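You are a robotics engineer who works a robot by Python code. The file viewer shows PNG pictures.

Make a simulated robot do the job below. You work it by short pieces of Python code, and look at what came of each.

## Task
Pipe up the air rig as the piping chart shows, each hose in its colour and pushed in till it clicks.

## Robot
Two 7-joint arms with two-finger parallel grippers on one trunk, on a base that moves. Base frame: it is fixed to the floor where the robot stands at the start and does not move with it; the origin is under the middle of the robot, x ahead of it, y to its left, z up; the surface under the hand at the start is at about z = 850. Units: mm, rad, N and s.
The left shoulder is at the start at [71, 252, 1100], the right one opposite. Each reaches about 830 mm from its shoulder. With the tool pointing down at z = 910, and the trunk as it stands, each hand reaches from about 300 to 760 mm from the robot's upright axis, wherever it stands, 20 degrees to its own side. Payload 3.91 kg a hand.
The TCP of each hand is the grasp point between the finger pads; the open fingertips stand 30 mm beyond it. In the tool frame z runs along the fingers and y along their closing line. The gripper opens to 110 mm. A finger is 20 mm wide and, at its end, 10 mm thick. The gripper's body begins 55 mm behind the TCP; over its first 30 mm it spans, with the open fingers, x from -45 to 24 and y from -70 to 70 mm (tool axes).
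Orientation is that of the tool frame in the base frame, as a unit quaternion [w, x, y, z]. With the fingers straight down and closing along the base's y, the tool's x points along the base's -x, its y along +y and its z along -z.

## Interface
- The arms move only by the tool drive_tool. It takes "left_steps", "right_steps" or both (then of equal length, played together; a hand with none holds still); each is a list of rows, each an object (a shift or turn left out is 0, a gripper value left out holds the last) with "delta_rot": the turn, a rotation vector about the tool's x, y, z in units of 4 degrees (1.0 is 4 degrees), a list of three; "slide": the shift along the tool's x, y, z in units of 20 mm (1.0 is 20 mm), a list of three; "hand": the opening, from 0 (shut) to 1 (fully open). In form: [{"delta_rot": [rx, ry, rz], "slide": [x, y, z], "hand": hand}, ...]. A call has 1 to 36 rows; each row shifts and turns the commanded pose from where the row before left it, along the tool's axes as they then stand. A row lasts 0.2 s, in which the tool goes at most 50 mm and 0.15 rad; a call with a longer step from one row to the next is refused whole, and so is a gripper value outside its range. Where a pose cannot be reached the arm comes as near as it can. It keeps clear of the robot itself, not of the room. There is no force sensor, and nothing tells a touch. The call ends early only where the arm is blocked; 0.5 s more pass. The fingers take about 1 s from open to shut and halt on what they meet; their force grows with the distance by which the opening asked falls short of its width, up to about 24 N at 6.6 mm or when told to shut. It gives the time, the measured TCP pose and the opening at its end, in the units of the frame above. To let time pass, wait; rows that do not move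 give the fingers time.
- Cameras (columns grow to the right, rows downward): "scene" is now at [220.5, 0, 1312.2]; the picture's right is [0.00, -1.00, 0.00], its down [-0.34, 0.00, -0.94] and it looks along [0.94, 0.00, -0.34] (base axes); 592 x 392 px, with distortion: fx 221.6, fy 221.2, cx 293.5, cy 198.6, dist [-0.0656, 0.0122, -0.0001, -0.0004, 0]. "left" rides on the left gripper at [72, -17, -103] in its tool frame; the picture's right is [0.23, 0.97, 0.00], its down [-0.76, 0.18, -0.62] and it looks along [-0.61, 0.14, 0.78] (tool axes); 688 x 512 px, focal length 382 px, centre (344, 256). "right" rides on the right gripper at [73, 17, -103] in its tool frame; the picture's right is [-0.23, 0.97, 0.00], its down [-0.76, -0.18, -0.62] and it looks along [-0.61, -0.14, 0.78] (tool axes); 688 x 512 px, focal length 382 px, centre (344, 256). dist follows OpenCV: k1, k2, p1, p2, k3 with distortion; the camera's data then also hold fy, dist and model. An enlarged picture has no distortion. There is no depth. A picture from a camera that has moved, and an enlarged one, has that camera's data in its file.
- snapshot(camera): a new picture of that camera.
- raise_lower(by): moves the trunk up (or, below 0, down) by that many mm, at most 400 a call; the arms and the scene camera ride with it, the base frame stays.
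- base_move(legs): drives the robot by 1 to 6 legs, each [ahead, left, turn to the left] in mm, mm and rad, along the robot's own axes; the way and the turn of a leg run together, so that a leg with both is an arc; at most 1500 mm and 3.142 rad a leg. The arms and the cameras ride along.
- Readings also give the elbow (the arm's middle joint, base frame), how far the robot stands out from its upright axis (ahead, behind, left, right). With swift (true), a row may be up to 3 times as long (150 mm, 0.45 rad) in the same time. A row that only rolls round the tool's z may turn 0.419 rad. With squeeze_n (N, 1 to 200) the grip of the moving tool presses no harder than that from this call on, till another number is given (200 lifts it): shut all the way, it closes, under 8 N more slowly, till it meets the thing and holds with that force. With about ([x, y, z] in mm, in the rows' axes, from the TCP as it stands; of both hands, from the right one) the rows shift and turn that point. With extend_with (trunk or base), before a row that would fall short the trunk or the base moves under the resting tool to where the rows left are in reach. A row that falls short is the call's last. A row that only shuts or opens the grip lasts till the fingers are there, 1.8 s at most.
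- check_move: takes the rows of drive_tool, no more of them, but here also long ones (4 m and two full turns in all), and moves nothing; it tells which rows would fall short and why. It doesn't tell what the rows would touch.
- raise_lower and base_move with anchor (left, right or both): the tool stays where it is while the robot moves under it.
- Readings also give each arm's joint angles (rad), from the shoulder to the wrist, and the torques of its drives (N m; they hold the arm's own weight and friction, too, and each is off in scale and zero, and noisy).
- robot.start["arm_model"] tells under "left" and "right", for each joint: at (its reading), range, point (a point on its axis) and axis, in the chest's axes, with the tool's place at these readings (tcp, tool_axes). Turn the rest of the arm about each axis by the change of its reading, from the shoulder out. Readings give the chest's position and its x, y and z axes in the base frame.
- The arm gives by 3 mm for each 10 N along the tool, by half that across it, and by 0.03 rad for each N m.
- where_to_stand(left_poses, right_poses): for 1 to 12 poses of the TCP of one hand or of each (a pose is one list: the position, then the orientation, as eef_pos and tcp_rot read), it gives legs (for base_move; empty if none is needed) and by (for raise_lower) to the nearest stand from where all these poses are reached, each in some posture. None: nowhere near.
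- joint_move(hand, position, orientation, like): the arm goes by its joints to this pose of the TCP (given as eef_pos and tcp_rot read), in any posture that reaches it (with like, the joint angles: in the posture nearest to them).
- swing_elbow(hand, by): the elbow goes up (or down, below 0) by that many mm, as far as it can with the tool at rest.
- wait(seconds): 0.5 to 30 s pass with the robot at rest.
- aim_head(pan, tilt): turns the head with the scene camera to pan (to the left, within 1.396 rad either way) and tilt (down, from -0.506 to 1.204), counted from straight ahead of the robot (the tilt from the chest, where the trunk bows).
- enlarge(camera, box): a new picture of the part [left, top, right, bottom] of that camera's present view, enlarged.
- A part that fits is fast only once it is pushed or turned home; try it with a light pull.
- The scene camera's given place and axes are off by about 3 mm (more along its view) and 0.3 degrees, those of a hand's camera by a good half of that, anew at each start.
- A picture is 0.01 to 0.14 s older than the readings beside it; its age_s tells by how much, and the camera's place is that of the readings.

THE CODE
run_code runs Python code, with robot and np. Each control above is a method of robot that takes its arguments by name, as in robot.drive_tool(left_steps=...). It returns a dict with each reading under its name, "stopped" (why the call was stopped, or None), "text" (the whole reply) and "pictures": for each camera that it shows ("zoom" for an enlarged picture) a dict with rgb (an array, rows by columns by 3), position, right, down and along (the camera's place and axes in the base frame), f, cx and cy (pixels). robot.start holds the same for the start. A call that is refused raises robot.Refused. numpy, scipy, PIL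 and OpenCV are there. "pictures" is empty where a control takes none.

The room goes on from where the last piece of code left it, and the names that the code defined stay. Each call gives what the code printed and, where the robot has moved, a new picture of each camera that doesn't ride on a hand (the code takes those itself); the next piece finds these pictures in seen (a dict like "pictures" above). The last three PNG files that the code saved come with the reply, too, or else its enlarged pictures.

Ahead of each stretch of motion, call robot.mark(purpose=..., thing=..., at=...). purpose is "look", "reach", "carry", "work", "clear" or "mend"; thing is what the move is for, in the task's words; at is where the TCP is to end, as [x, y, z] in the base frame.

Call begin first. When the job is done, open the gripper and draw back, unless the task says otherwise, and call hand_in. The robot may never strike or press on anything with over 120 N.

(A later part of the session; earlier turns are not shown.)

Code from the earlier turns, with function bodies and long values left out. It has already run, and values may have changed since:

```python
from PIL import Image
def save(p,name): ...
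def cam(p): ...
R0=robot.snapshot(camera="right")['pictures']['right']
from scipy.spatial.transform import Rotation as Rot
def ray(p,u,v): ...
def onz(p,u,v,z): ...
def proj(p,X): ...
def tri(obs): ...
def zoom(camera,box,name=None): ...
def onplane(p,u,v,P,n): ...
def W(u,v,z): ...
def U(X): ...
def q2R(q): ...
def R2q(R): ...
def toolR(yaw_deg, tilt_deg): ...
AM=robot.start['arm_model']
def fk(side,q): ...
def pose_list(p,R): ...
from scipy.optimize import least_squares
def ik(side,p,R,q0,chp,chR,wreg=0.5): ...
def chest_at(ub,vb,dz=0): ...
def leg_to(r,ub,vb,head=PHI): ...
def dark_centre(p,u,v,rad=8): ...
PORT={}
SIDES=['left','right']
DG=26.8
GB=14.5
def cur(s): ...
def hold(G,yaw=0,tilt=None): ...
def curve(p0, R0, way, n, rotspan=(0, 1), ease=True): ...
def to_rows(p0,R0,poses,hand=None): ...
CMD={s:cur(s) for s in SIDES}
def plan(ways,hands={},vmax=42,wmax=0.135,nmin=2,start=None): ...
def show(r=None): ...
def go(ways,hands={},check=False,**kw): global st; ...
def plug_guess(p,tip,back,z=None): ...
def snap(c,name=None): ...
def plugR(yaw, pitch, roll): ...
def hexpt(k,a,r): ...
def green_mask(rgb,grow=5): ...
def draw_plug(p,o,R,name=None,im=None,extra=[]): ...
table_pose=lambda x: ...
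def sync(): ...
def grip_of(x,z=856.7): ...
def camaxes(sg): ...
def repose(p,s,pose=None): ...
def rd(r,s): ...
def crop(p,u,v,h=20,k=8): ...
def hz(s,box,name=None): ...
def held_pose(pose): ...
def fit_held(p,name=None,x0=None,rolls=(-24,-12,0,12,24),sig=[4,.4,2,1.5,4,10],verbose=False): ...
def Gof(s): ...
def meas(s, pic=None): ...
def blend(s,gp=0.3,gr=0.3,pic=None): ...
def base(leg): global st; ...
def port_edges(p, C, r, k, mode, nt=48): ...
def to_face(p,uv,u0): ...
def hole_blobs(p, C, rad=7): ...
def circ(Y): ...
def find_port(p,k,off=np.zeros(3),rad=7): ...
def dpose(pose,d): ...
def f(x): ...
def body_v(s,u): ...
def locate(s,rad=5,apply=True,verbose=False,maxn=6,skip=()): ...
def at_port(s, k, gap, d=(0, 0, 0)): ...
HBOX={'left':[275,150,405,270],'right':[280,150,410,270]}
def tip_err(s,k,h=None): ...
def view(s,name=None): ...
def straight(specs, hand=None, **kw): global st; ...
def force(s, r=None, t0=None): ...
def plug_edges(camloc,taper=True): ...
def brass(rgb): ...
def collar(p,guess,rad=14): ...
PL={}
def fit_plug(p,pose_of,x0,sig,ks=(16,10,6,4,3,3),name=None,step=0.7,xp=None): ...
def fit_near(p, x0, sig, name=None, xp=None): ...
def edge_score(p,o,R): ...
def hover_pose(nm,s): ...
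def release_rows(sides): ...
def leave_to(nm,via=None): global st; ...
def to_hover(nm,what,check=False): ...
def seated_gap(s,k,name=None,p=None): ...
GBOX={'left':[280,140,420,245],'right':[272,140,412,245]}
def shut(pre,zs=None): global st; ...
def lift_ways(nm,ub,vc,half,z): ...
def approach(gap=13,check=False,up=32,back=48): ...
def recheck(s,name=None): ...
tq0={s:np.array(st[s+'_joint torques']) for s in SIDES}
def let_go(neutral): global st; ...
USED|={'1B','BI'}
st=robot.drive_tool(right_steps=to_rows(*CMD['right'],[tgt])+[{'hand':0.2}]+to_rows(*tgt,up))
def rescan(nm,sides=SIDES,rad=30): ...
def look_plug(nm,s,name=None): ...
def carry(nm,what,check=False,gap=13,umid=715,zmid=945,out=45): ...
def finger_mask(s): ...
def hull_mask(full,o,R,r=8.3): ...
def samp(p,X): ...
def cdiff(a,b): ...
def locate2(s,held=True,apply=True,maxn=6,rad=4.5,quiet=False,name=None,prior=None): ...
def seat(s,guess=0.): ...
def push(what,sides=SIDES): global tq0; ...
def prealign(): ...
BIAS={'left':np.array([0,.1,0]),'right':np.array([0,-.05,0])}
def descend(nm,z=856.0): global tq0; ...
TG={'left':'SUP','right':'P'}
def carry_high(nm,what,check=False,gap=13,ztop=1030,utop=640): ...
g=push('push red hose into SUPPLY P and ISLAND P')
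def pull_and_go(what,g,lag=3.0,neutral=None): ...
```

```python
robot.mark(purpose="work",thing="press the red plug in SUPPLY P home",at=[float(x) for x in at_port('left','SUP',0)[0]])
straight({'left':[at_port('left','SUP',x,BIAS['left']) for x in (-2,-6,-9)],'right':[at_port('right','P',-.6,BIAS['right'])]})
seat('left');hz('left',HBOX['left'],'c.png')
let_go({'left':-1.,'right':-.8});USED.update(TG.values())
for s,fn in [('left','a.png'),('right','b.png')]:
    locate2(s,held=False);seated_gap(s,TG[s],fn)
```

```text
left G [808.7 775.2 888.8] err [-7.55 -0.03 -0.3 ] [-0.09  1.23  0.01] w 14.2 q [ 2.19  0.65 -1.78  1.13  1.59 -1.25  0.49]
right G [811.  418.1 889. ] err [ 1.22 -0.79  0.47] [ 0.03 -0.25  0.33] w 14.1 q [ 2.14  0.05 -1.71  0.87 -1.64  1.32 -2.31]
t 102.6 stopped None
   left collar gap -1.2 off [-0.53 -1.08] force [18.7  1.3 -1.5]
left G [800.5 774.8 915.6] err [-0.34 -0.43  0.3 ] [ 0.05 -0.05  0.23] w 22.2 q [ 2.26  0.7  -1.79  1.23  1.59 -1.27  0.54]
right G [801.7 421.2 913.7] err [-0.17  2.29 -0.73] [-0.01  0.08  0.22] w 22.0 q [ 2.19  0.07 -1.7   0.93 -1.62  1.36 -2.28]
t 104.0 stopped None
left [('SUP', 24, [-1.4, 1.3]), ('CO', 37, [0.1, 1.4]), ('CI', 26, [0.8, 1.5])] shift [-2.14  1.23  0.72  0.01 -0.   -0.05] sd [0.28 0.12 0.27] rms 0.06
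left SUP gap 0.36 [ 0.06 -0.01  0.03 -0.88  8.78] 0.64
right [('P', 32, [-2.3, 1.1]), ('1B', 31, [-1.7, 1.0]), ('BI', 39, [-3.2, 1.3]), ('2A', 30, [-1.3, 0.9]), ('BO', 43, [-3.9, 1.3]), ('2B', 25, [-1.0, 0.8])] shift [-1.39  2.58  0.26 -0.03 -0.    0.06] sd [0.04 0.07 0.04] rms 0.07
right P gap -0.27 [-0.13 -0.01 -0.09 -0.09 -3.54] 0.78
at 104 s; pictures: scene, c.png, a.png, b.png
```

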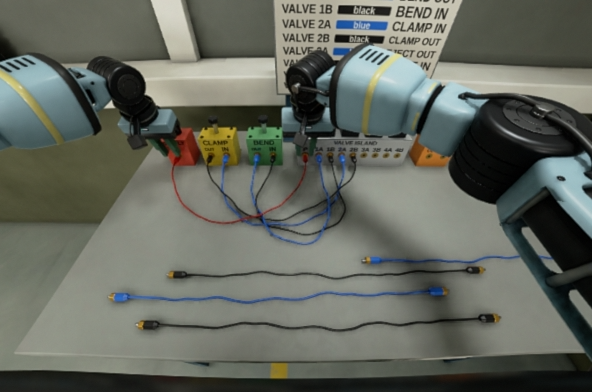

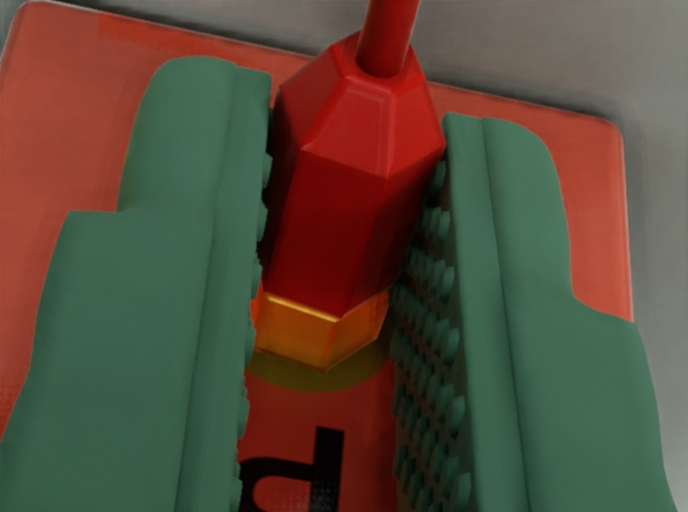

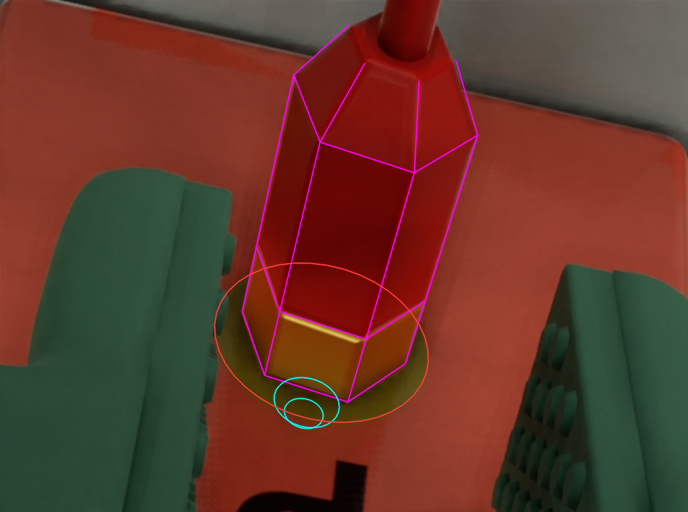

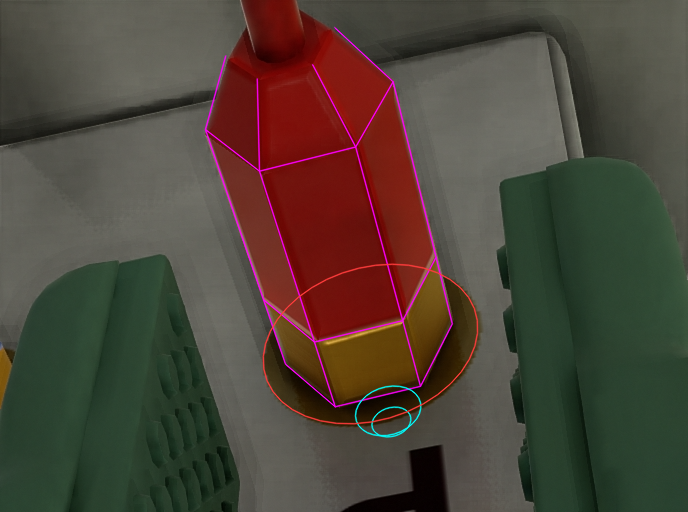

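```python
rescan('H');rescan('G');rescan('I')
PL['F','right']=np.array([520,-312,856.5,-90,0,0.])
def ikfam(s,pose,ub,vb):
    out=[]
    chp,chR=chest_at(ub,vb)
    for j1 in (2.5,2.3,2.0,1.7,1.4,1.1):
        rg=np.array(AM[s]['range']);pc=chR.T@(pose[0]-chp);Rc=chR.T@pose[1]
        def f(q):
            pp,RR,_=fk(s,np.r_[j1,q]);return np.r_[pp-pc,200*Rot.from_matrix(RR.T@Rc).as_rotvec()]
        q_0=np.array([.6,-1.9,1.9,1.5,-1.5,2.5]) if s=='left' else np.array([.6,-1.9,1.9,-1.7,1.5,-.7])
        o=least_squares(f,q_0);q=np.r_[j1,o.x];mg=np.minimum(q-rg[:,0],rg[:,1]-q)
        out.append('   %s err %.1f margin %.2f(j%d) elbow %s'%(q.round(2),np.linalg.norm(o.fun),mg.min(),mg.argmin()+1,U(chR@fk(s,q)[2][3]+chp).round(0)))
    print('\n'.join(out))
for nm,s_,vb in [('H','left',455),('H','right',455),('F','left',100),('I','right',100),('G','right',100),('I','left',100)]:
    print(nm,s_,vb);ikfam(s_,hold(grip_of(PL[nm,s_]),PL[nm,s_][3]),117,vb)
to_hover('H','',check=True)
```

```text
H left [444.  790.2 856.5  91.1] was [443.5 793.3 856.5  90.3] 0.97
H right [456.  172.8 856.5 -89.2] was [455.7 171.5 856.5 -89.4] 0.89
G left [489.3 694.3 856.5  90.9] was [488.1 694.1 856.5  88.8] 1.0
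G right [494.9  78.6 856.5 -89.9] was [493.2  75.1 856.5 -88.2] 0.85
I left [399.7 716.2 856.5  90.7] was [399.5 716.5 856.5  90.7] 1.0
I right [406.3  99.5 856.5 -89. ] was [405.8  98.4 856.5 -89.4] 0.8
H left 455
   [ 2.5   1.14 -2.17  2.5   1.43 -1.56  2.92] err 0.0 margin 0.01(j4) elbow [ 343.  999. 1149.]
   [ 2.3   1.18 -1.94  2.5   1.41 -1.65  2.9 ] err 0.0 margin 0.01(j4) elbow [ 339. 1004. 1121.]
   [ 2.    1.21 -1.62  2.5   1.38 -1.77  2.88] err 0.0 margin 0.01(j4) elbow [ 334. 1007. 1086.]
   [ 1.7   1.19 -1.29  2.5   1.35 -1.89  2.86] err 0.0 margin 0.01(j4) elbow [ 329. 1005. 1051.]
   [ 1.4   1.14 -0.95  2.5   1.3  -2.02  2.82] err 0.0 margin -0.02(j6) elbow [ 324.  998. 1010.]
   [ 1.1   0.98 -0.6   2.5   1.21 -2.23  2.74] err 0.0 margin -0.23(j6) elbow [317. 975. 948.]
H right 455
   [ 2.5   0.89 -2.16  2.46 -1.63  1.47 -0.08] err 0.0 margin 0.06(j4) elbow [ 404.  -41. 1176.]
   [ 2.3   0.95 -1.94  2.46 -1.67  1.61 -0.09] err 0.0 margin 0.06(j4) elbow [ 401.  -53. 1135.]
   [ 2.    0.99 -1.61  2.46 -1.72  1.8  -0.12] err 0.0 margin 0.06(j4) elbow [ 395.  -59. 1080.]
   [ 1.7   0.97 -1.28  2.46 -1.78  1.97 -0.15] err 0.0 margin 0.03(j6) elbow [ 388.  -55. 1027.]
   [ 1.4   0.88 -0.95  2.46 -1.86  2.18 -0.21] err 0.0 margin -0.17(j6) elbow [377. -38. 967.]
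   [ 1.1   0.66 -0.6   2.46 -2.07  2.49 -0.39] err 0.0 margin -0.48(j6) elbow [359.  13. 885.]
F left 100
   [ 2.5   0.57 -2.15  2.17  1.65 -1.36  3.05] err 0.0 margin -0.05(j7) elbow [ 463.  511. 1202.]
   [ 2.3   0.65 -1.92  2.17  1.56 -1.56  3.06] err 0.0 margin -0.06(j7) elbow [ 465.  532. 1149.]
   [ 2.    0.7  -1.58  2.17  1.45 -1.81  3.04] err 0.0 margin -0.04(j7) elbow [ 461.  542. 1075.]
   [ 1.7   0.66 -1.25  2.17  1.32 -2.06  2.99] err 0.0 margin -0.05(j6) elbow [ 451.  533. 1002.]
   [ 1.4   0.53 -0.91  2.17  1.1  -2.34  2.86] err 0.0 margin -0.34(j6) elbow [431. 498. 924.]
   [ 1.1   0.2  -0.53  2.17  0.43 -2.67  2.3 ] err 0.0 margin -0.66(j6) elbow [390. 403. 839.]
I right 100
   [ 2.5  -0.13 -1.95  2.03 -1.24  1.27  0.38] err 0.0 margin 0.28(j2) elbow [ 492.  -83. 1220.]
   [ 2.3  -0.06 -1.82  2.03 -1.38  1.48  0.44] err 0.0 margin 0.34(j2) elbow [ 513. -103. 1162.]
   [ 2.   -0.02 -1.62  2.03 -1.55  1.81  0.47] err 0.0 margin 0.20(j6) elbow [ 519. -117. 1069.]
   [ 1.7  -0.03 -1.41  2.03 -1.74  2.13  0.44] err 0.0 margin -0.12(j6) elbow [ 496. -111.  979.]
   [ 1.4  -0.11 -1.21  2.03 -2.01  2.44  0.31] err 0.0 margin -0.44(j6) elbow [447. -87. 900.]
   [ 1.1  -0.26 -1.04  2.03 -2.59  2.71 -0.13] err 0.0 margin -0.70(j6) elbow [374. -43. 845.]
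G right 100
   [ 2.5  -0.02 -2.05  1.86 -1.23  1.28  0.1 ] err 0.0 margin 0.38(j2) elbow [ 498. -118. 1220.]
   [ 2.3   0.06 -1.87  1.86 -1.4   1.5   0.16] err 0.0 margin 0.46(j2) elbow [ 516. -144. 1161.]
   [ 2.    0.11 -1.59  1.86 -1.62  1.83  0.18] err 0.0 margin 0.18(j6) elbow [ 521. -158. 1070.]
   [ 1.7   0.07 -1.31  1.86 -1.86  2.15  0.13] err 0.0 margin -0.14(j6) elbow [ 500. -147.  980.]
   [ 1.4  -0.05 -1.04  1.86 -2.25  2.46 -0.09] err 0.0 margin -0.45(j6) elbow [ 453. -108.  901.]
   [ 1.1  -0.29 -0.78  1.86 -3.08  2.65 -0.75] err 0.0 margin -0.64(j6) elbow [378. -38. 850.]
I left 100
   [ 2.5   1.98 -1.96  2.13  1.17 -1.69  1.73] err 0.0 margin 0.32(j6) elbow [  93.  668. 1047.]
   [ 2.3   1.96 -1.83  2.13  1.22 -1.61  1.76] err 0.0 margin 0.39(j4) elbow [  93.  671. 1072.]
   [ 2.    1.94 -1.62  2.13  1.27 -1.5   1.8 ] err 0.0 margin 0.39(j4) elbow [  96.  673. 1107.]
   [ 1.7   1.95 -1.41  2.13  1.32 -1.38  1.83] err 0.0 margin 0.39(j4) elbow [ 102.  672. 1141.]
   [ 1.4   1.98 -1.21  2.13  1.38 -1.26  1.86] err 0.0 margin 0.39(j4) elbow [ 113.  668. 1176.]
   [ 1.1   2.04 -1.03  2.13  1.44 -1.11  1.88] err 0.0 margin 0.39(j4) elbow [ 131.  660. 1215.]
19 rows: every row is in reach
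at 104 s; pictures: scene, b.png, c.png
```

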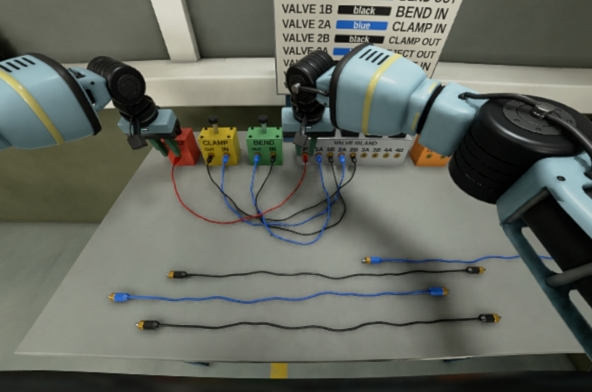

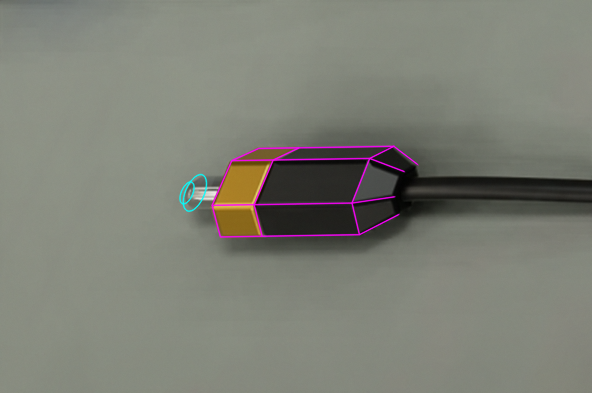

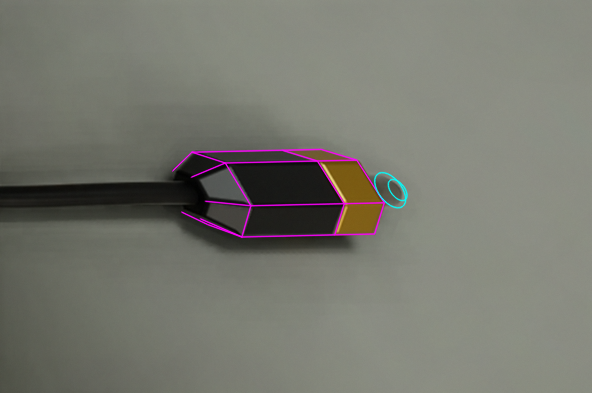

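```python
def ik1(s,pose,ub,vb,j1=2.3):
    chp,chR=chest_at(ub,vb);rg=np.array(AM[s]['range']);pc=chR.T@(pose[0]-chp);Rc=chR.T@pose[1]
    def f(q):
        pp,RR,_=fk(s,np.r_[j1,q]);return np.r_[pp-pc,200*Rot.from_matrix(RR.T@Rc).as_rotvec()]
    o=least_squares(f,np.array([.6,-1.9,1.9,1.5,-1.5,2.5]) if s=='left' else np.array([.6,-1.9,1.9,-1.7,1.5,-.7]));q=np.r_[j1,o.x];mg=np.minimum(q-rg[:,0],rg[:,1]-q)
    return '%s err %.1f margin %.2f(j%d) elbow %s'%(q.round(2),np.linalg.norm(o.fun),mg.min(),mg.argmin()+1,U(chR@fk(s,q)[2][3]+chp).round(0))
for vb in (100,135,250,300):
    for s_ in SIDES: print('H',vb,s_,ik1(s_,hold(grip_of(PL['H',s_]),PL['H',s_][3]),117,vb))
for vb in (60,90):
    print('F',vb,ik1('left',hold(grip_of(PL['F','left']),90),117,vb));print('F',vb,ik1('right',hold(grip_of(PL['F','right']),-90),117,vb))
    for s_,k in [('left','4B'),('right','PO')]: print(k,vb,ik1(s_,at_port(s_,k,-10),117,vb,2.17))
```

```text
H 100 left [ 2.3   1.81 -1.83  1.78  1.25 -1.52  1.58] err 0.0 margin 0.48(j6) elbow [ 139.  682. 1082.]
H 100 right [ 2.3  -0.23 -1.84  1.65 -1.32  1.5   0.23] err 0.0 margin 0.17(j2) elbow [ 500.  -48. 1159.]
H 135 left [ 2.3   1.82 -1.84  1.9   1.24 -1.56  1.68] err 0.0 margin 0.45(j6) elbow [ 137.  716. 1081.]
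H 135 right [ 2.3  -0.13 -1.84  1.78 -1.35  1.5   0.26] err 0.0 margin 0.27(j2) elbow [ 509.  -46. 1160.]
H 250 left [ 2.3   1.75 -1.87  2.22  1.25 -1.64  2.07] err 0.0 margin 0.29(j4) elbow [ 159.  834. 1085.]
H 250 right [ 2.3   0.21 -1.86  2.12 -1.45  1.5   0.28] err 0.0 margin 0.39(j4) elbow [ 514.  -44. 1161.]
H 300 left [ 2.3   1.67 -1.89  2.33  1.28 -1.67  2.25] err 0.0 margin 0.19(j4) elbow [ 186.  886. 1090.]
H 300 right [ 2.3   0.37 -1.88  2.24 -1.5   1.52  0.24] err 0.0 margin 0.27(j4) elbow [ 503.  -47. 1158.]
F 60 [ 2.3   0.79 -1.93  2.21  1.52 -1.58  2.97] err 0.0 margin 0.03(j7) elbow [ 439.  527. 1143.]
F 60 [ 2.3   1.17 -1.93  2.23 -1.74  1.62 -0.52] err 0.0 margin 0.29(j4) elbow [ 343. -488. 1122.]
4B 60 [ 2.17  0.2  -1.75  0.98  1.53 -1.29  0.8 ] err 0.0 margin 0.60(j2) elbow [ 519.  349. 1121.]
PO 60 [ 2.17 -0.13 -1.84  0.61 -1.48  1.28 -2.39] err 0.0 margin 0.27(j2) elbow [ 514. -120. 1118.]
F 90 [ 2.3   0.69 -1.92  2.18  1.55 -1.56  3.04] err 0.0 margin -0.04(j7) elbow [ 459.  531. 1147.]
F 90 [ 2.3   1.25 -1.93  2.21 -1.76  1.62 -0.62] err 0.0 margin 0.31(j4) elbow [ 318. -470. 1117.]
4B 90 [ 2.17  0.12 -1.76  0.91  1.55 -1.29  0.81] err 0.0 margin 0.52(j2) elbow [ 521.  351. 1121.]
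PO 90 [ 2.17 -0.02 -1.79  0.76 -1.54  1.29 -2.36] err 0.0 margin 0.38(j2) elbow [ 520. -128. 1120.]
at 104 s; pictures: none, as the robot has not moved
```

```python
def test_from(vb,seq):
    sh=W(0,455-vb,0);rows={s+'_steps':[] for s in SIDES};c=dict(CMD)
    for step in seq:
        for s in SIDES:
            t=(step[s][0]+sh,step[s][1]);rows[s+'_steps']+=to_rows(*c[s],[t]);c[s]=t
    try: print(robot.check_move(**rows)['text'])
    except robot.Refused as e: print('refused',e)
def gp(nm,dz=0,yl=None): return {s:hold(grip_of(PL[nm,s],856+dz),yl if (yl and s=='left') else PL[nm,s][3]) for s in SIDES}
mid={'left':hold([650,420,1000],0),'right':hold([650,-60,1000],0)}
for nm,yl in [('H',None),('G',None),('I',None),('F',None),('F',83)]:
    print(nm,yl);test_from(95,[mid,gp(nm,55,yl),gp(nm,0,yl)])
for a,b in [('3A','EO'),('3B','EI'),('4A','PO'),('4B','PI')]:
    print(a,b);test_from(95,[mid,{'left':at_port('left',a,40,(0,0,30)),'right':at_port('right',b,40,(0,0,30))},{'left':at_port('left',a,-10),'right':at_port('right',b,-10)}])
```

```text
H None
every row is in reach
G None
every row is in reach
I None
every row is in reach
F None
every row is in reach
F 83
every row is in reach
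3A EO
every row is in reach
3B EI
every row is in reach
4A PO
every row is in reach
4B PI
every row is in reach
at 104 s; pictures: scene
```

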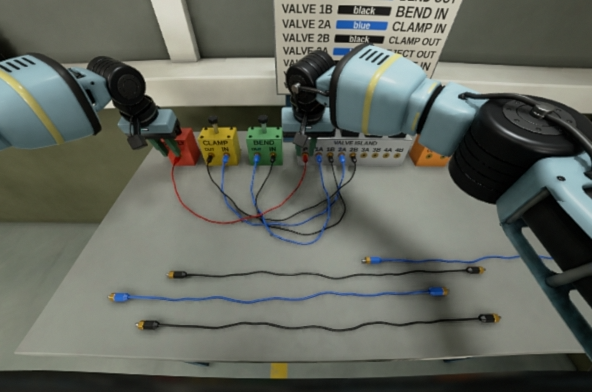

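```python
c=U(onz(R0,112,118,858));print(c)
PL['F','right']=np.array([c[0],c[1]-4,856.5,-90,0,0.]);PL['F','left'][3]=89
sh=np.array([0,360,0]);YF={'left':84,'right':-90}
ways={}
for s in SIDES:
    G0=Gof(s);G1=grip_of(PL['F',s],935)+sh;m=G0+(G1-G0)*[.3,.2,0];m[2]=960
    ways[s]=[hold(m,YF[s]*.2),hold(G1,YF[s])]
go(ways,check=True)
robot.mark(purpose="reach",thing="third blue hose, both plugs",at=[float(x) for x in hold(grip_of(PL['F','right']),-90)[0]])
go(ways)
base([0.,-358.,0.])
save(snap('left'),'a.png');save(snap('right'),'b.png')
```

```text
[ 522.892 -311.249  858.   ]
16 rows: every row is in reach
left G [523.4 652.6 933.9] err [ 3.23 -3.15 -1.09] [ 0.14 -0.04  0.23] w 22.2 q [ 2.47  0.68 -1.84  2.18  1.74 -1.64  2.92]
right G [526.4  57.4 934.6] err [ 3.47 -1.96 -0.39] [ 0.24 -0.01  0.46] w 22.0 q [ 2.46  1.27 -1.84  2.17 -1.6   1.78 -0.72]
t 108.2 stopped None
turned 0.41091463030181935 base [116.396  98.471   0.   ] 0.11554797244160692
left G [523.4 296.  932.7] err [ 1.14 -0.43 -2.29] [ 0.13 -0.05 -0.09] w 22.2 q [ 2.47  0.68 -1.84  2.18  1.74 -1.64  2.92]
right G [ 529.4 -299.9  932.7] err [ 0.08  0.09 -2.29] [ 0.17 -0.05  0.38] w 22.0 q [ 2.46  1.27 -1.84  2.17 -1.6   1.78 -0.72]
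t 111.8 stopped None
at 112 s; pictures: scene, a.png, b.png
```

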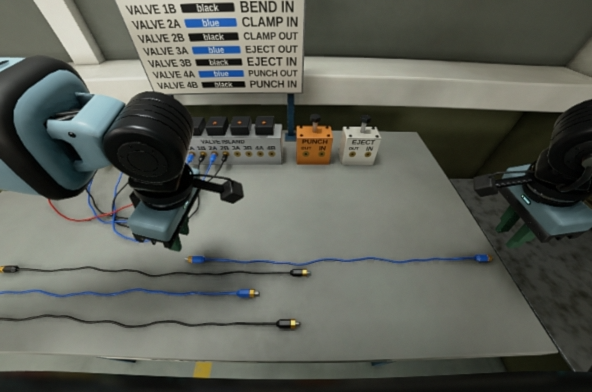

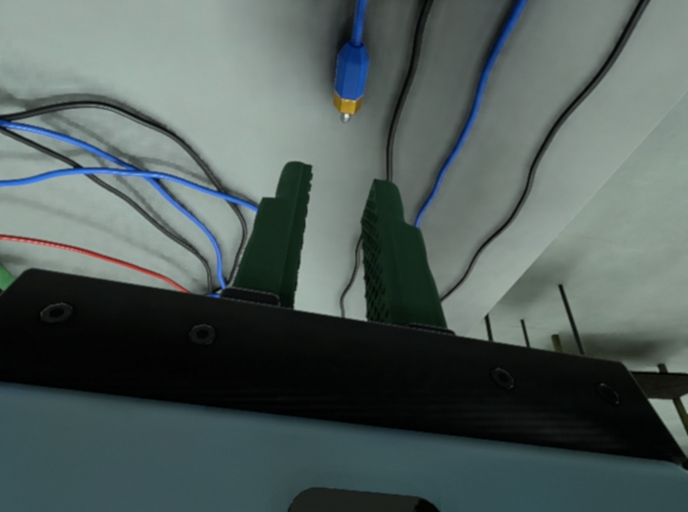

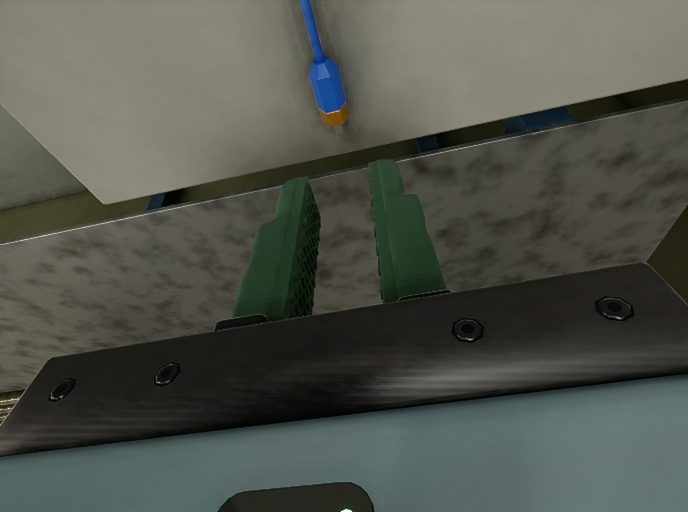

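```python
for s_,fn in [('left','a.png'),('right','b.png')]:
    print(blend(s_,.55,.2));globals()['pp_'+s_]=look_plug('F',s_,fn)
Lf=repose(snap('left'),'left');print([U(onz(Lf,*uv,852)).round(1) for uv in [(425,15),(410,65),(398,110),(390,150)]])
```

```text
(array([ 0.9, -0.5, -1.6]), array([ 0.13,  0.01, -0.07]))
F left [522.23 305.19 856.5   90.14  -0.01  -0.21] was [520.4 310.2 856.5  89. ] 0.99
(array([-0.9,  0.5, -2. ]), array([ 0.22, -0.07,  0.41]))
F right [ 525.47 -315.67  856.5   -89.89   -0.01    1.97] was [ 522.9 -315.2  856.5  -90. ] 0.97
[array([493.8, 258.6, 852. ]), array([494.5, 281.1, 852. ]), array([494.6, 305.7, 852. ]), array([493. , 332.1, 852. ])]
at 112 s; pictures: a.png, b.png
```

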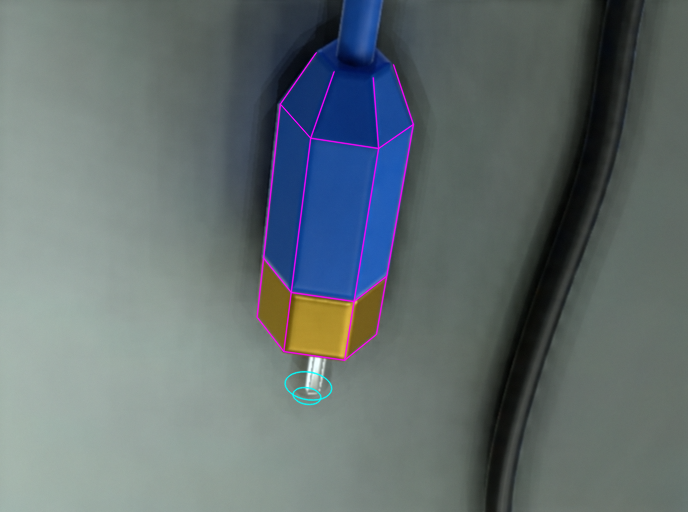

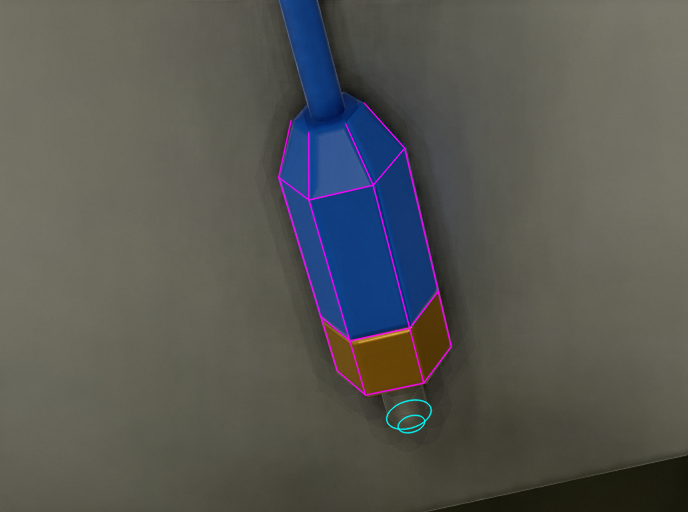

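```python
def descend(nm,z=856.0,yaws={}):
    global tq0
    tq0={s:np.array(st[s+'_joint torques']) for s in SIDES}
    go({s:[hold(grip_of(PL[nm,s],z),yaws.get(s,PL[nm,s][3]))] for s in SIDES},vmax=20)
    out={}
    for s,fn in [('left','a.png'),('right','b.png')]:
        dy=PL[nm,s][3]-yaws.get(s,PL[nm,s][3])
        p=hz(s,GBOX[s]);x,q_,n_=fit_near(p,[GB,GB*np.radians(dy),0.9,dy,0,PL[nm,s][5]],[5,5,3,3,.2,4],fn);m=meas(s,p)
        print(s,'plug in grip frame',x.round(2),q_,'reading z',U(m[0]+m[1][:,2]*DG)[2].round(1),'force',force(s));out[s]=x
    return out
pre=descend('F',856.0,{'left':84})
```

```text
left G [522.1 291.2 856.2] err [-0.21  0.49  0.21] [ 0.07 -0.05 -0.35] w 22.2 q [ 2.33  0.63 -1.95  2.18  1.55 -1.53  2.98]
right G [ 524.7 -298.8  855.5] err [-0.76  2.31 -0.49] [ 0.08 -0.08 -0.06] w 22.0 q [ 2.31  1.28 -1.92  2.18 -1.77  1.62 -0.67]
t 113.3 stopped None
left plug in grip frame [15.89  1.6  -1.09  6.85 -0.04  0.33] 0.79 reading z 856.0 force [-1.2 -0.5  1.1]
right plug in grip frame [13.9   0.03  0.45 -0.17 -0.2  -1.41] 0.9 reading z 856.8 force [-0.4 -0.4 -1.4]
at 113 s; pictures: scene, a.png, b.png
```

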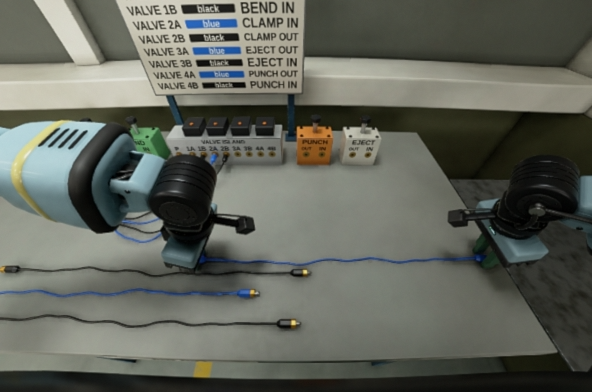

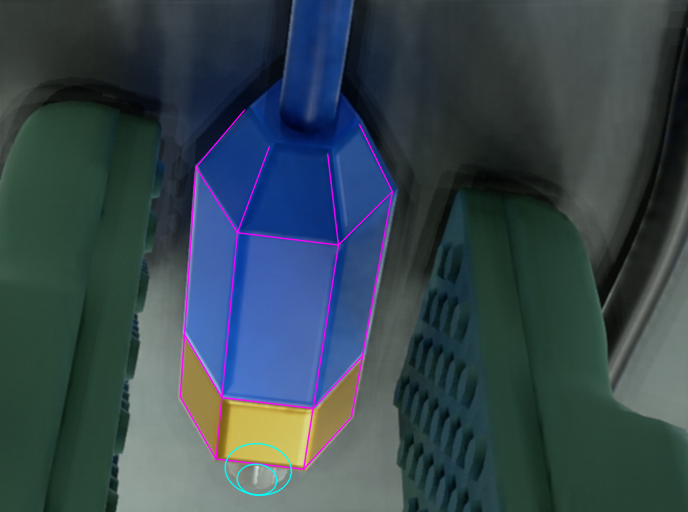

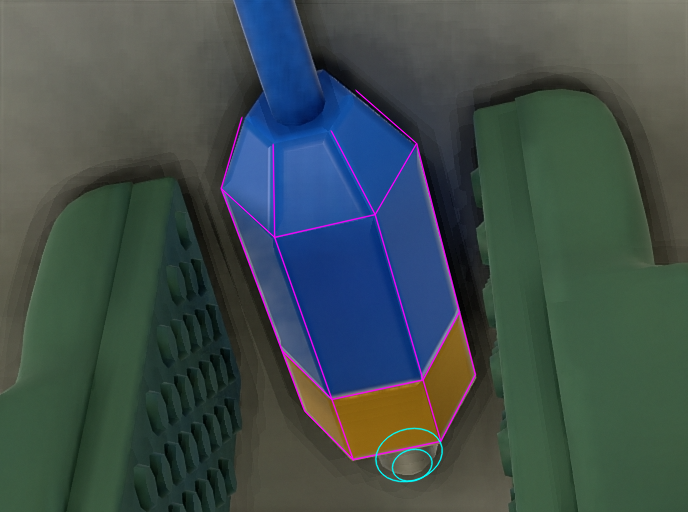

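```python
shut(pre,{'left':0.5,'right':0.6})
PL['F','left'][3]=84
TG={'left':'3A','right':'EO'}
carry('F','',umid=680,gap=16,check=True)
```

```text
left G [522.2 291.1 856.2] err [-0.09  0.42  0.21] [ 0.07 -0.07 -0.19] w 13.8 q [ 2.33  0.63 -1.94  2.18  1.55 -1.53  2.98]
right G [ 524.8 -298.8  855.3] err [-0.67  2.34 -0.69] [ 0.15  0.01 -0.07] w 14.0 q [ 2.31  1.28 -1.92  2.18 -1.77  1.62 -0.67]
t 113.9 stopped None
left held [14.72 -0.08  0.5  -0.19 -0.21  3.44] 0.8 free z 0.7
right held [14.77 -0.21  0.6  -0.4  -0.29 -1.11] 0.87 free z 0.3
17 rows: every row is in reach
at 114 s; pictures: scene, a.png, b.png
```

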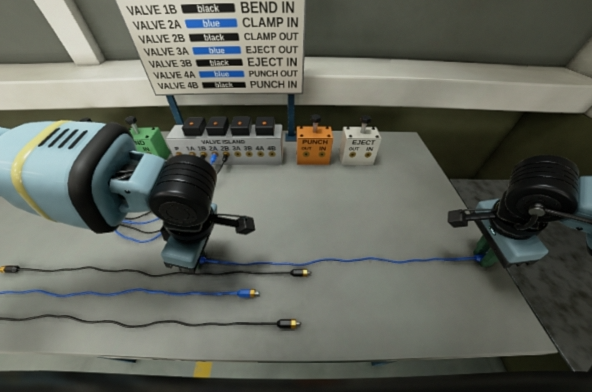

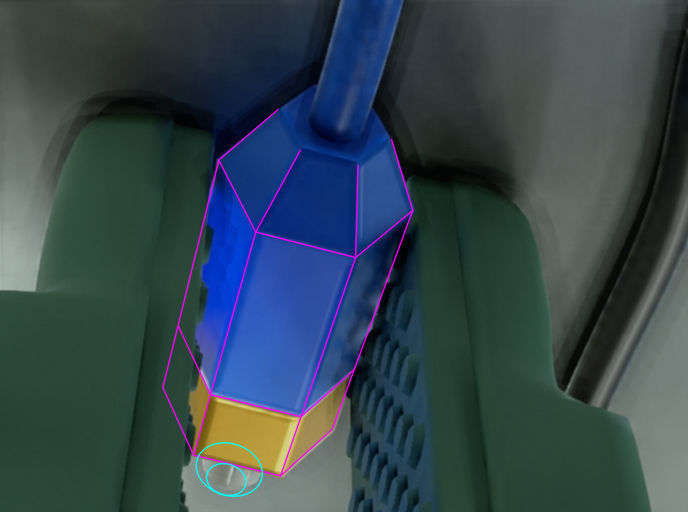

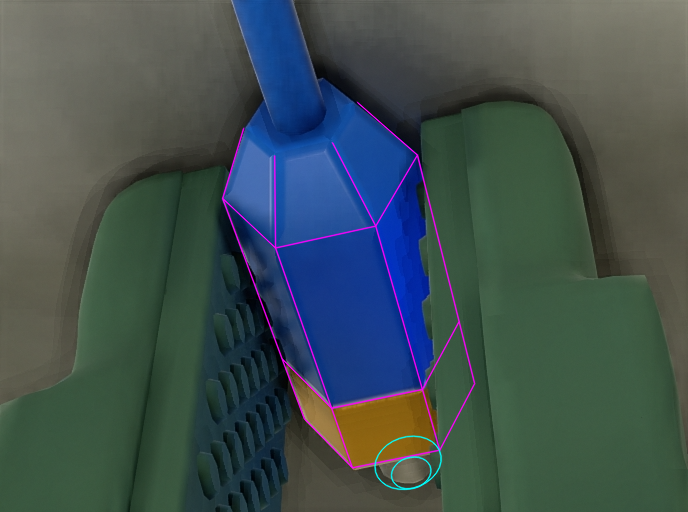

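```python
carry('F','blue hose to VALVE 3A and EJECT OUT',umid=680,gap=16)
def prealign(rad=4.5,sides=SIDES):
    for s_,fn in [('left','a.png'),('right','b.png')]:
        if s_ not in sides: continue
        m=meas(s_);print('reading',U(m[0]-CMD[s_][0]).round(1));locate2(s_,rad=rad);x,_=recheck(s_);print(tip_err(s_,TG[s_]));save(snap(s_),fn)
prealign(8)
```

```text
left G [792.2 254.2 886.8] err [ 0.57  1.42 -2.41] [ 0.13 -0.19 -0.02] w 13.8 q [ 2.21  0.4  -1.79  1.25  1.52 -1.26  0.87]
right G [790.  -65.3 891.4] err [-1.65  2.13  2.32] [-0.03 -0.25  0.21] w 14.0 q [ 2.2   0.45 -1.75  1.28 -1.64  1.28 -2.29]
t 117.9 stopped None
reading [ 0.5  1.2 -2.7]
left [('3A', 28, [-1.3, 2.9]), ('3B', 49, [-0.8, 3.0]), ('2A', 43, [-2.1, 2.6]), ('4A', 72, [-0.3, 3.2]), ('1B', 44, [-2.4, 2.4]), ('4B', 71, [0.3, 3.3])] shift [-1.94  1.2  -1.45  0.13 -0.01 -0.16] sd [0.04 0.06 0.04] rms 0.06
left held now [14.59  0.01  0.5   0.17 -0.49  3.6 ] 0.91 change [-0.12  0.1  -0.    0.37 -0.28  0.16]
(array([-8.94,  1.14, -1.45]), array([-0.16,  0.01]))
reading [-2.1  2.   2.1]
right [('EO', 32, [-2.1, 1.6]), ('EI', 27, [-0.5, 1.7]), ('PI', 44, [-4.9, 1.7]), ('PO', 46, [-5.8, 1.8])] shift [-4.08  2.97  1.45 -0.11 -0.01 -0.13] sd [0.1  0.11 0.09] rms 0.08
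right held now [14.67 -0.09  0.6  -0.59 -0.62  0.21] 0.96 change [-0.1   0.11 -0.   -0.19 -0.32  1.31]
(array([-11.08,   2.92,   1.46]), array([-0.13,  0.01]))
at 118 s; pictures: scene, a.png, b.png
```

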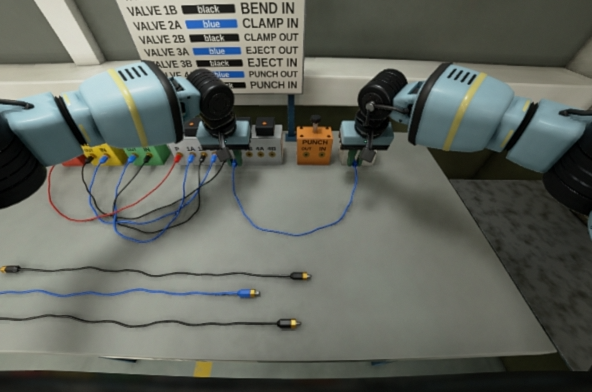

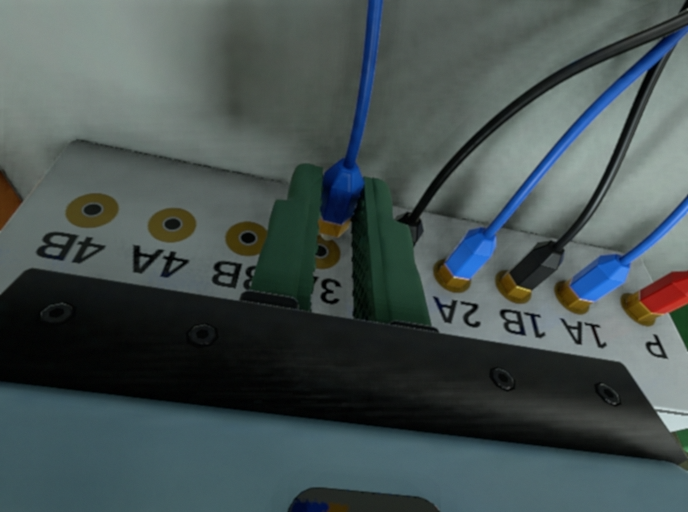

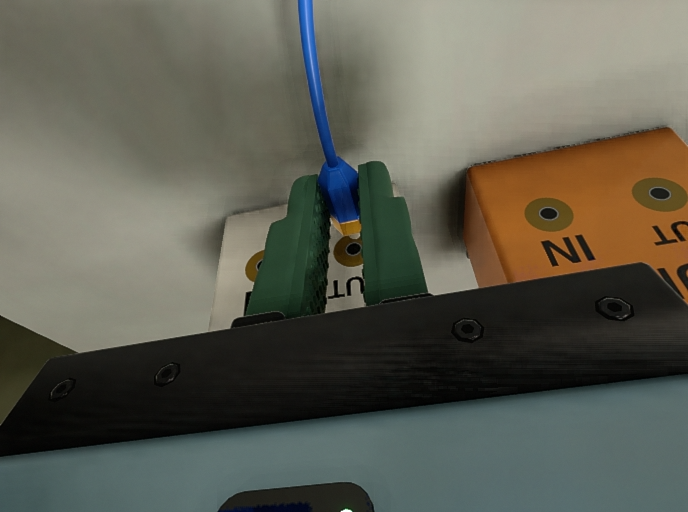

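```python
dsh=np.array([2.2,-.5,0])
for k in PORT: PORT[k]=PORT[k]+dsh
for s in SIDES: CMD[s]=(CMD[s][0]+W(*dsh),CMD[s][1])
hz('left',[425,215,605,350],'c.png')
for k in ['2A','1B','1A']: seated_gap('left',k)
straight({s:[at_port(s,TG[s],g,BIAS[s]) for g in (16,13.5,12.5)] for s in SIDES})
prealign()
```

```text
left 2A gap 0.2 [ 0.05  0.    0.73 -1.11 -1.22] 0.97
left 1B gap 0.35 [ 0.01 -0.    1.12 -0.23  8.22] 0.96
left 1A gap 0.19 [ 0.24 -0.    1.07 -0.21  3.9 ] 0.9
left G [796.  251.9 889.5] err [-1.38 -0.44  0.29] [ 0.13 -0.19 -0.02] w 13.8 q [ 2.21  0.39 -1.79  1.22  1.53 -1.27  0.85]
right G [797.8 -68.1 888.4] err [ 0.49 -0.1  -0.68] [-0.03 -0.25  0.21] w 14.0 q [ 2.18  0.43 -1.75  1.23 -1.64  1.28 -2.33]
t 118.8 stopped None
reading [-1.1 -0.4  0.3]
left [('3A', 27, [0.2, 0.5]), ('3B', 47, [0.1, 0.6]), ('2A', 36, [0.0, 0.2]), ('4A', 72, [0.3, 0.8]), ('1B', 32, [0.1, 0.0]), ('4B', 72, [0.5, 0.9])] shift [-0.29 -0.08 -0.25  0.15 -0.01 -0.14] sd [0.04 0.06 0.04] rms 0.06
left held now [14.59  0.01  0.5   0.21 -0.54  3.52] 0.97 change [-0.12  0.09 -0.    0.41 -0.32  0.08]
(array([-3.79, -0.04, -0.24]), array([-0.14,  0.01]))
reading [-0.1  0.3 -0.4]
right [('EO', 25, [-0.1, 1.1]), ('EI', 32, [0.0, 1.0]), ('PI', 72, [0.5, 1.0]), ('PO', 37, [0.5, 0.9])] shift [ 0.46 -0.1  -1.4  -0.02 -0.01 -0.07] sd [0.08 0.08 0.08] rms 0.1
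right held now [14.68 -0.1   0.6  -0.55 -0.61  0.36] 0.95 change [-0.1   0.11 -0.   -0.15 -0.32  1.47]
(array([-3.04, -0.18, -1.4 ]), array([-0.07,  0.01]))
at 119 s; pictures: scene, c.png, a.png, b.png
```

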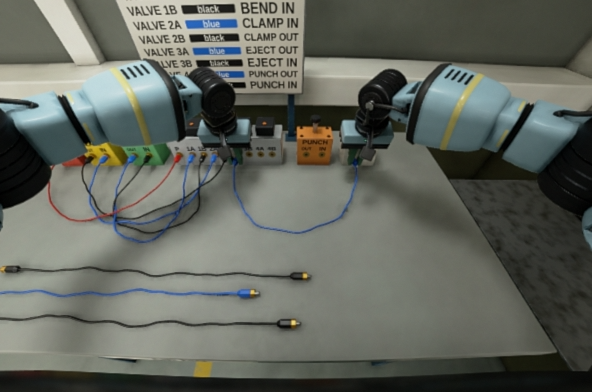

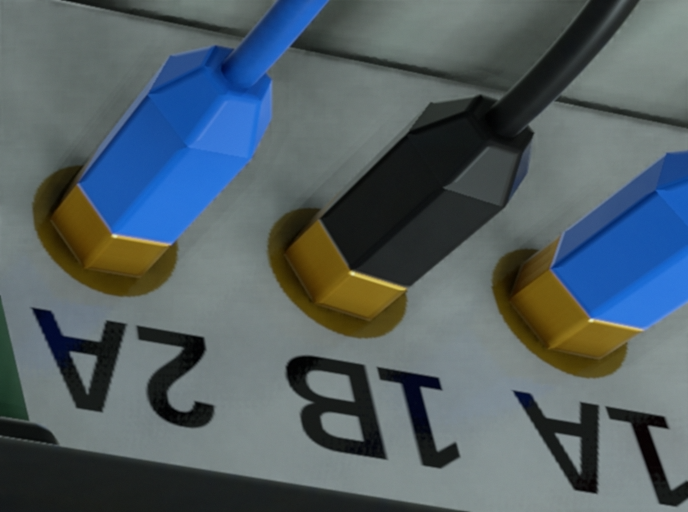

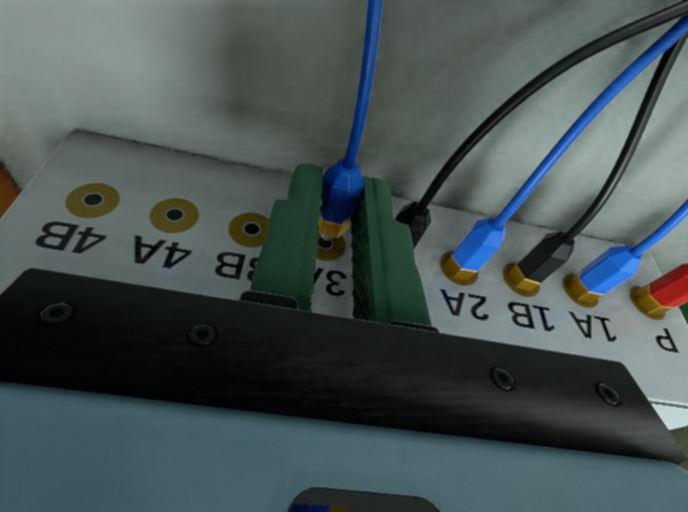

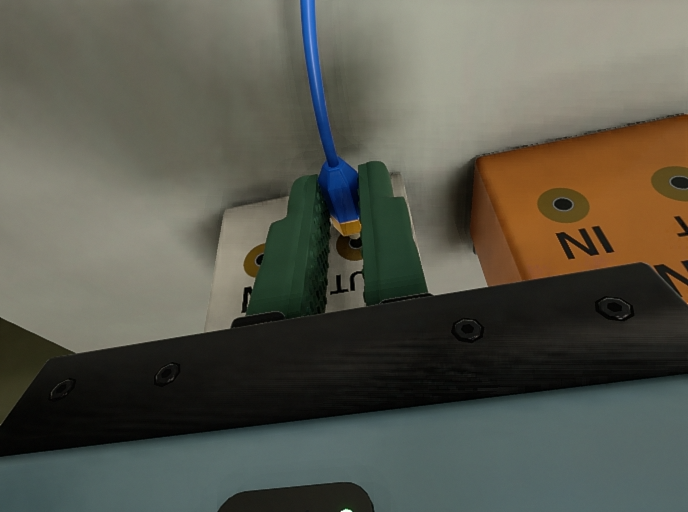

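```python
CMD['right']=(CMD['right'][0]+[0,0,.45],CMD['right'][1])
g=push('push blue hose into VALVE 3A and EJECT OUT')
```

```text
left G [811.5 252.2 889.2] err [-8.28 -0.07  0.19] [-0.06  1.17 -0.03] w 13.8 q [ 2.18  0.33 -1.76  1.06  1.56 -1.29  0.75]
right G [810.8 -67.7 889.2] err [-9.    0.27  0.32] [0.04 0.93 0.25] w 14.0 q [ 2.17  0.38 -1.74  1.1  -1.61  1.3  -2.41]
t 120.8 stopped None
   left collar gap -1.29 off [-0.09 -0.87] force [20.6 -3.1  2.7]
   right collar gap -0.72 off [-0.31  0.06] force [16.7  2.3  2.5]
left held now [14.6   0.25  0.5   0.57 -0.48  4.86] 0.86 change [-0.11  0.33  0.    0.76 -0.27  1.42]
right held now [14.33 -0.18  0.6  -0.83 -1.11 -2.76] 0.63 change [-0.44  0.02 -0.   -0.43 -0.82 -1.65]
at 121 s; pictures: scene, a.png, b.png
```

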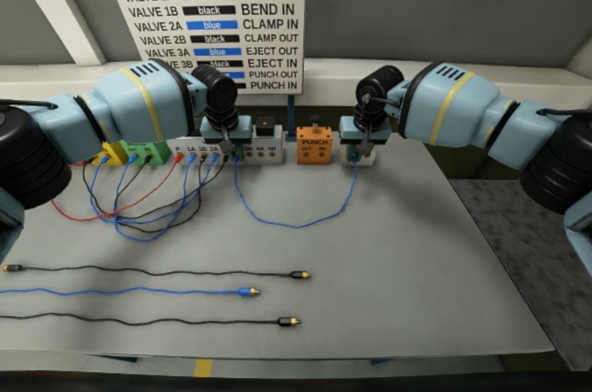

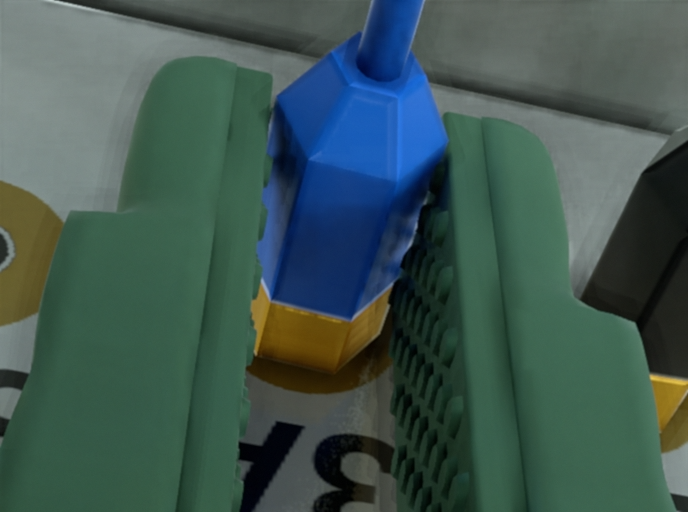

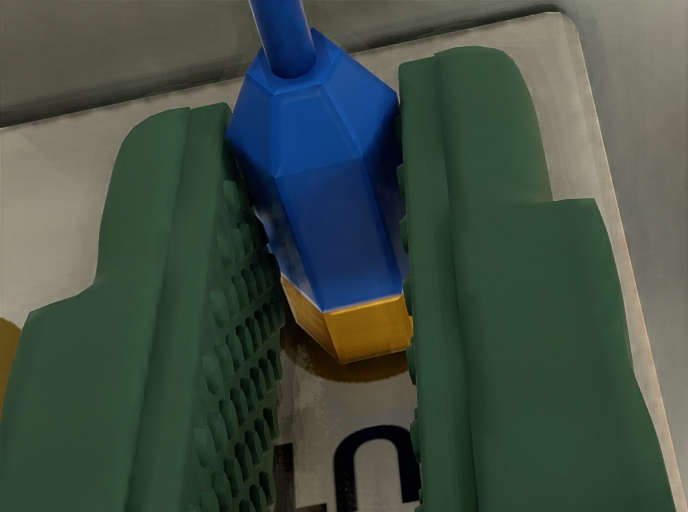

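```python
ok=pull_and_go("the blue hose's plugs",g,lag=2.8)
if ok:
    Image.open('a.png').save('d.png')
    rescan('G');to_hover('G','',check=True)
```

```text
left G [811.  252.9 887.1] err [ 2.67  0.77 -2.11] [-0.45 -0.16 -0.1 ] w 13.8 q [ 2.19  0.36 -1.76  1.14  1.53 -1.27  0.8 ]
right G [810.9 -67.7 889.1] err [3.07 0.23 0.02] [ 0.22 -0.45  0.36] w 14.0 q [ 2.18  0.41 -1.74  1.17 -1.63  1.28 -2.37]
t 121.6 stopped None
   left collar gap -1.33 off [-0.1  -0.99] force [-3.3 -0.3  1.5]
   right collar gap -0.79 off [-0.28 -0.02] force [-1.8  1.5 -0.1]
left G [802.8 254.2 914.7] err [-0.15  2.04 -0.41] [-0.3   0.22  0.17] w 21.8 q [ 2.22  0.38 -1.74  1.16  1.55 -1.32  0.8 ]
right G [801.8 -66.6 916.5] err [-0.55  1.23  1.52] [0.25 0.15 0.38] w 21.7 q [ 2.22  0.42 -1.72  1.2  -1.61  1.33 -2.36]
t 123.0 stopped None
left [('3A', 33, [-0.2, 0.9]), ('3B', 44, [0.1, 0.9]), ('2A', 38, [-0.6, 1.2]), ('4A', 63, [0.5, 0.7]), ('1B', 42, [-0.8, 1.3]), ('4B', 72, [0.9, 0.6])] shift [-1.11  0.29  0.16 -0.38 -0.01 -0.16] sd [0.04 0.07 0.04] rms 0.05
left 3A gap 0.25 [-0.08 -0.01  0.32 -1.23  2.42] 0.76
right [('EO', 25, [-0.7, -0.4]), ('EI', 45, [-0.3, -0.3]), ('PI', 72, [-1.1, -0.5]), ('PO', 72, [-1.7, -0.5])] shift [-0.71  0.59  1.11  0.18 -0.01  0.12] sd [0.07 0.09 0.08] rms 0.08
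right EO gap 0.11 [ 0.02 -0.01  0.09 -2.   -1.12] 0.69
Traceback (most recent call last):
  File "code83", line 4, in <module>
    rescan('G');to_hover('G','',check=True)
    ~~~~~~^^^^^
  File "code54", line 12, in rescan
    p=zoom('scene',[uv[0]-30,uv[1]-20,uv[0]+30,uv[1]+20]);c=collar(p,x0[:3]-4*a,rad)
  File "code5", line 2, in zoom
    p=robot.enlarge(camera=camera,box=[float(b) for b in box])['pictures']['zoom']
      ~~~~~~~~~~~~~^^^^^^^^^^^^^^^^^^^^^^^^^^^^^^^^^^^^^^^^^^^
Refused: -18.70494139885176 is not a number from 0 to 592
at 123 s; pictures: scene, a.png, b.png, d.png
```

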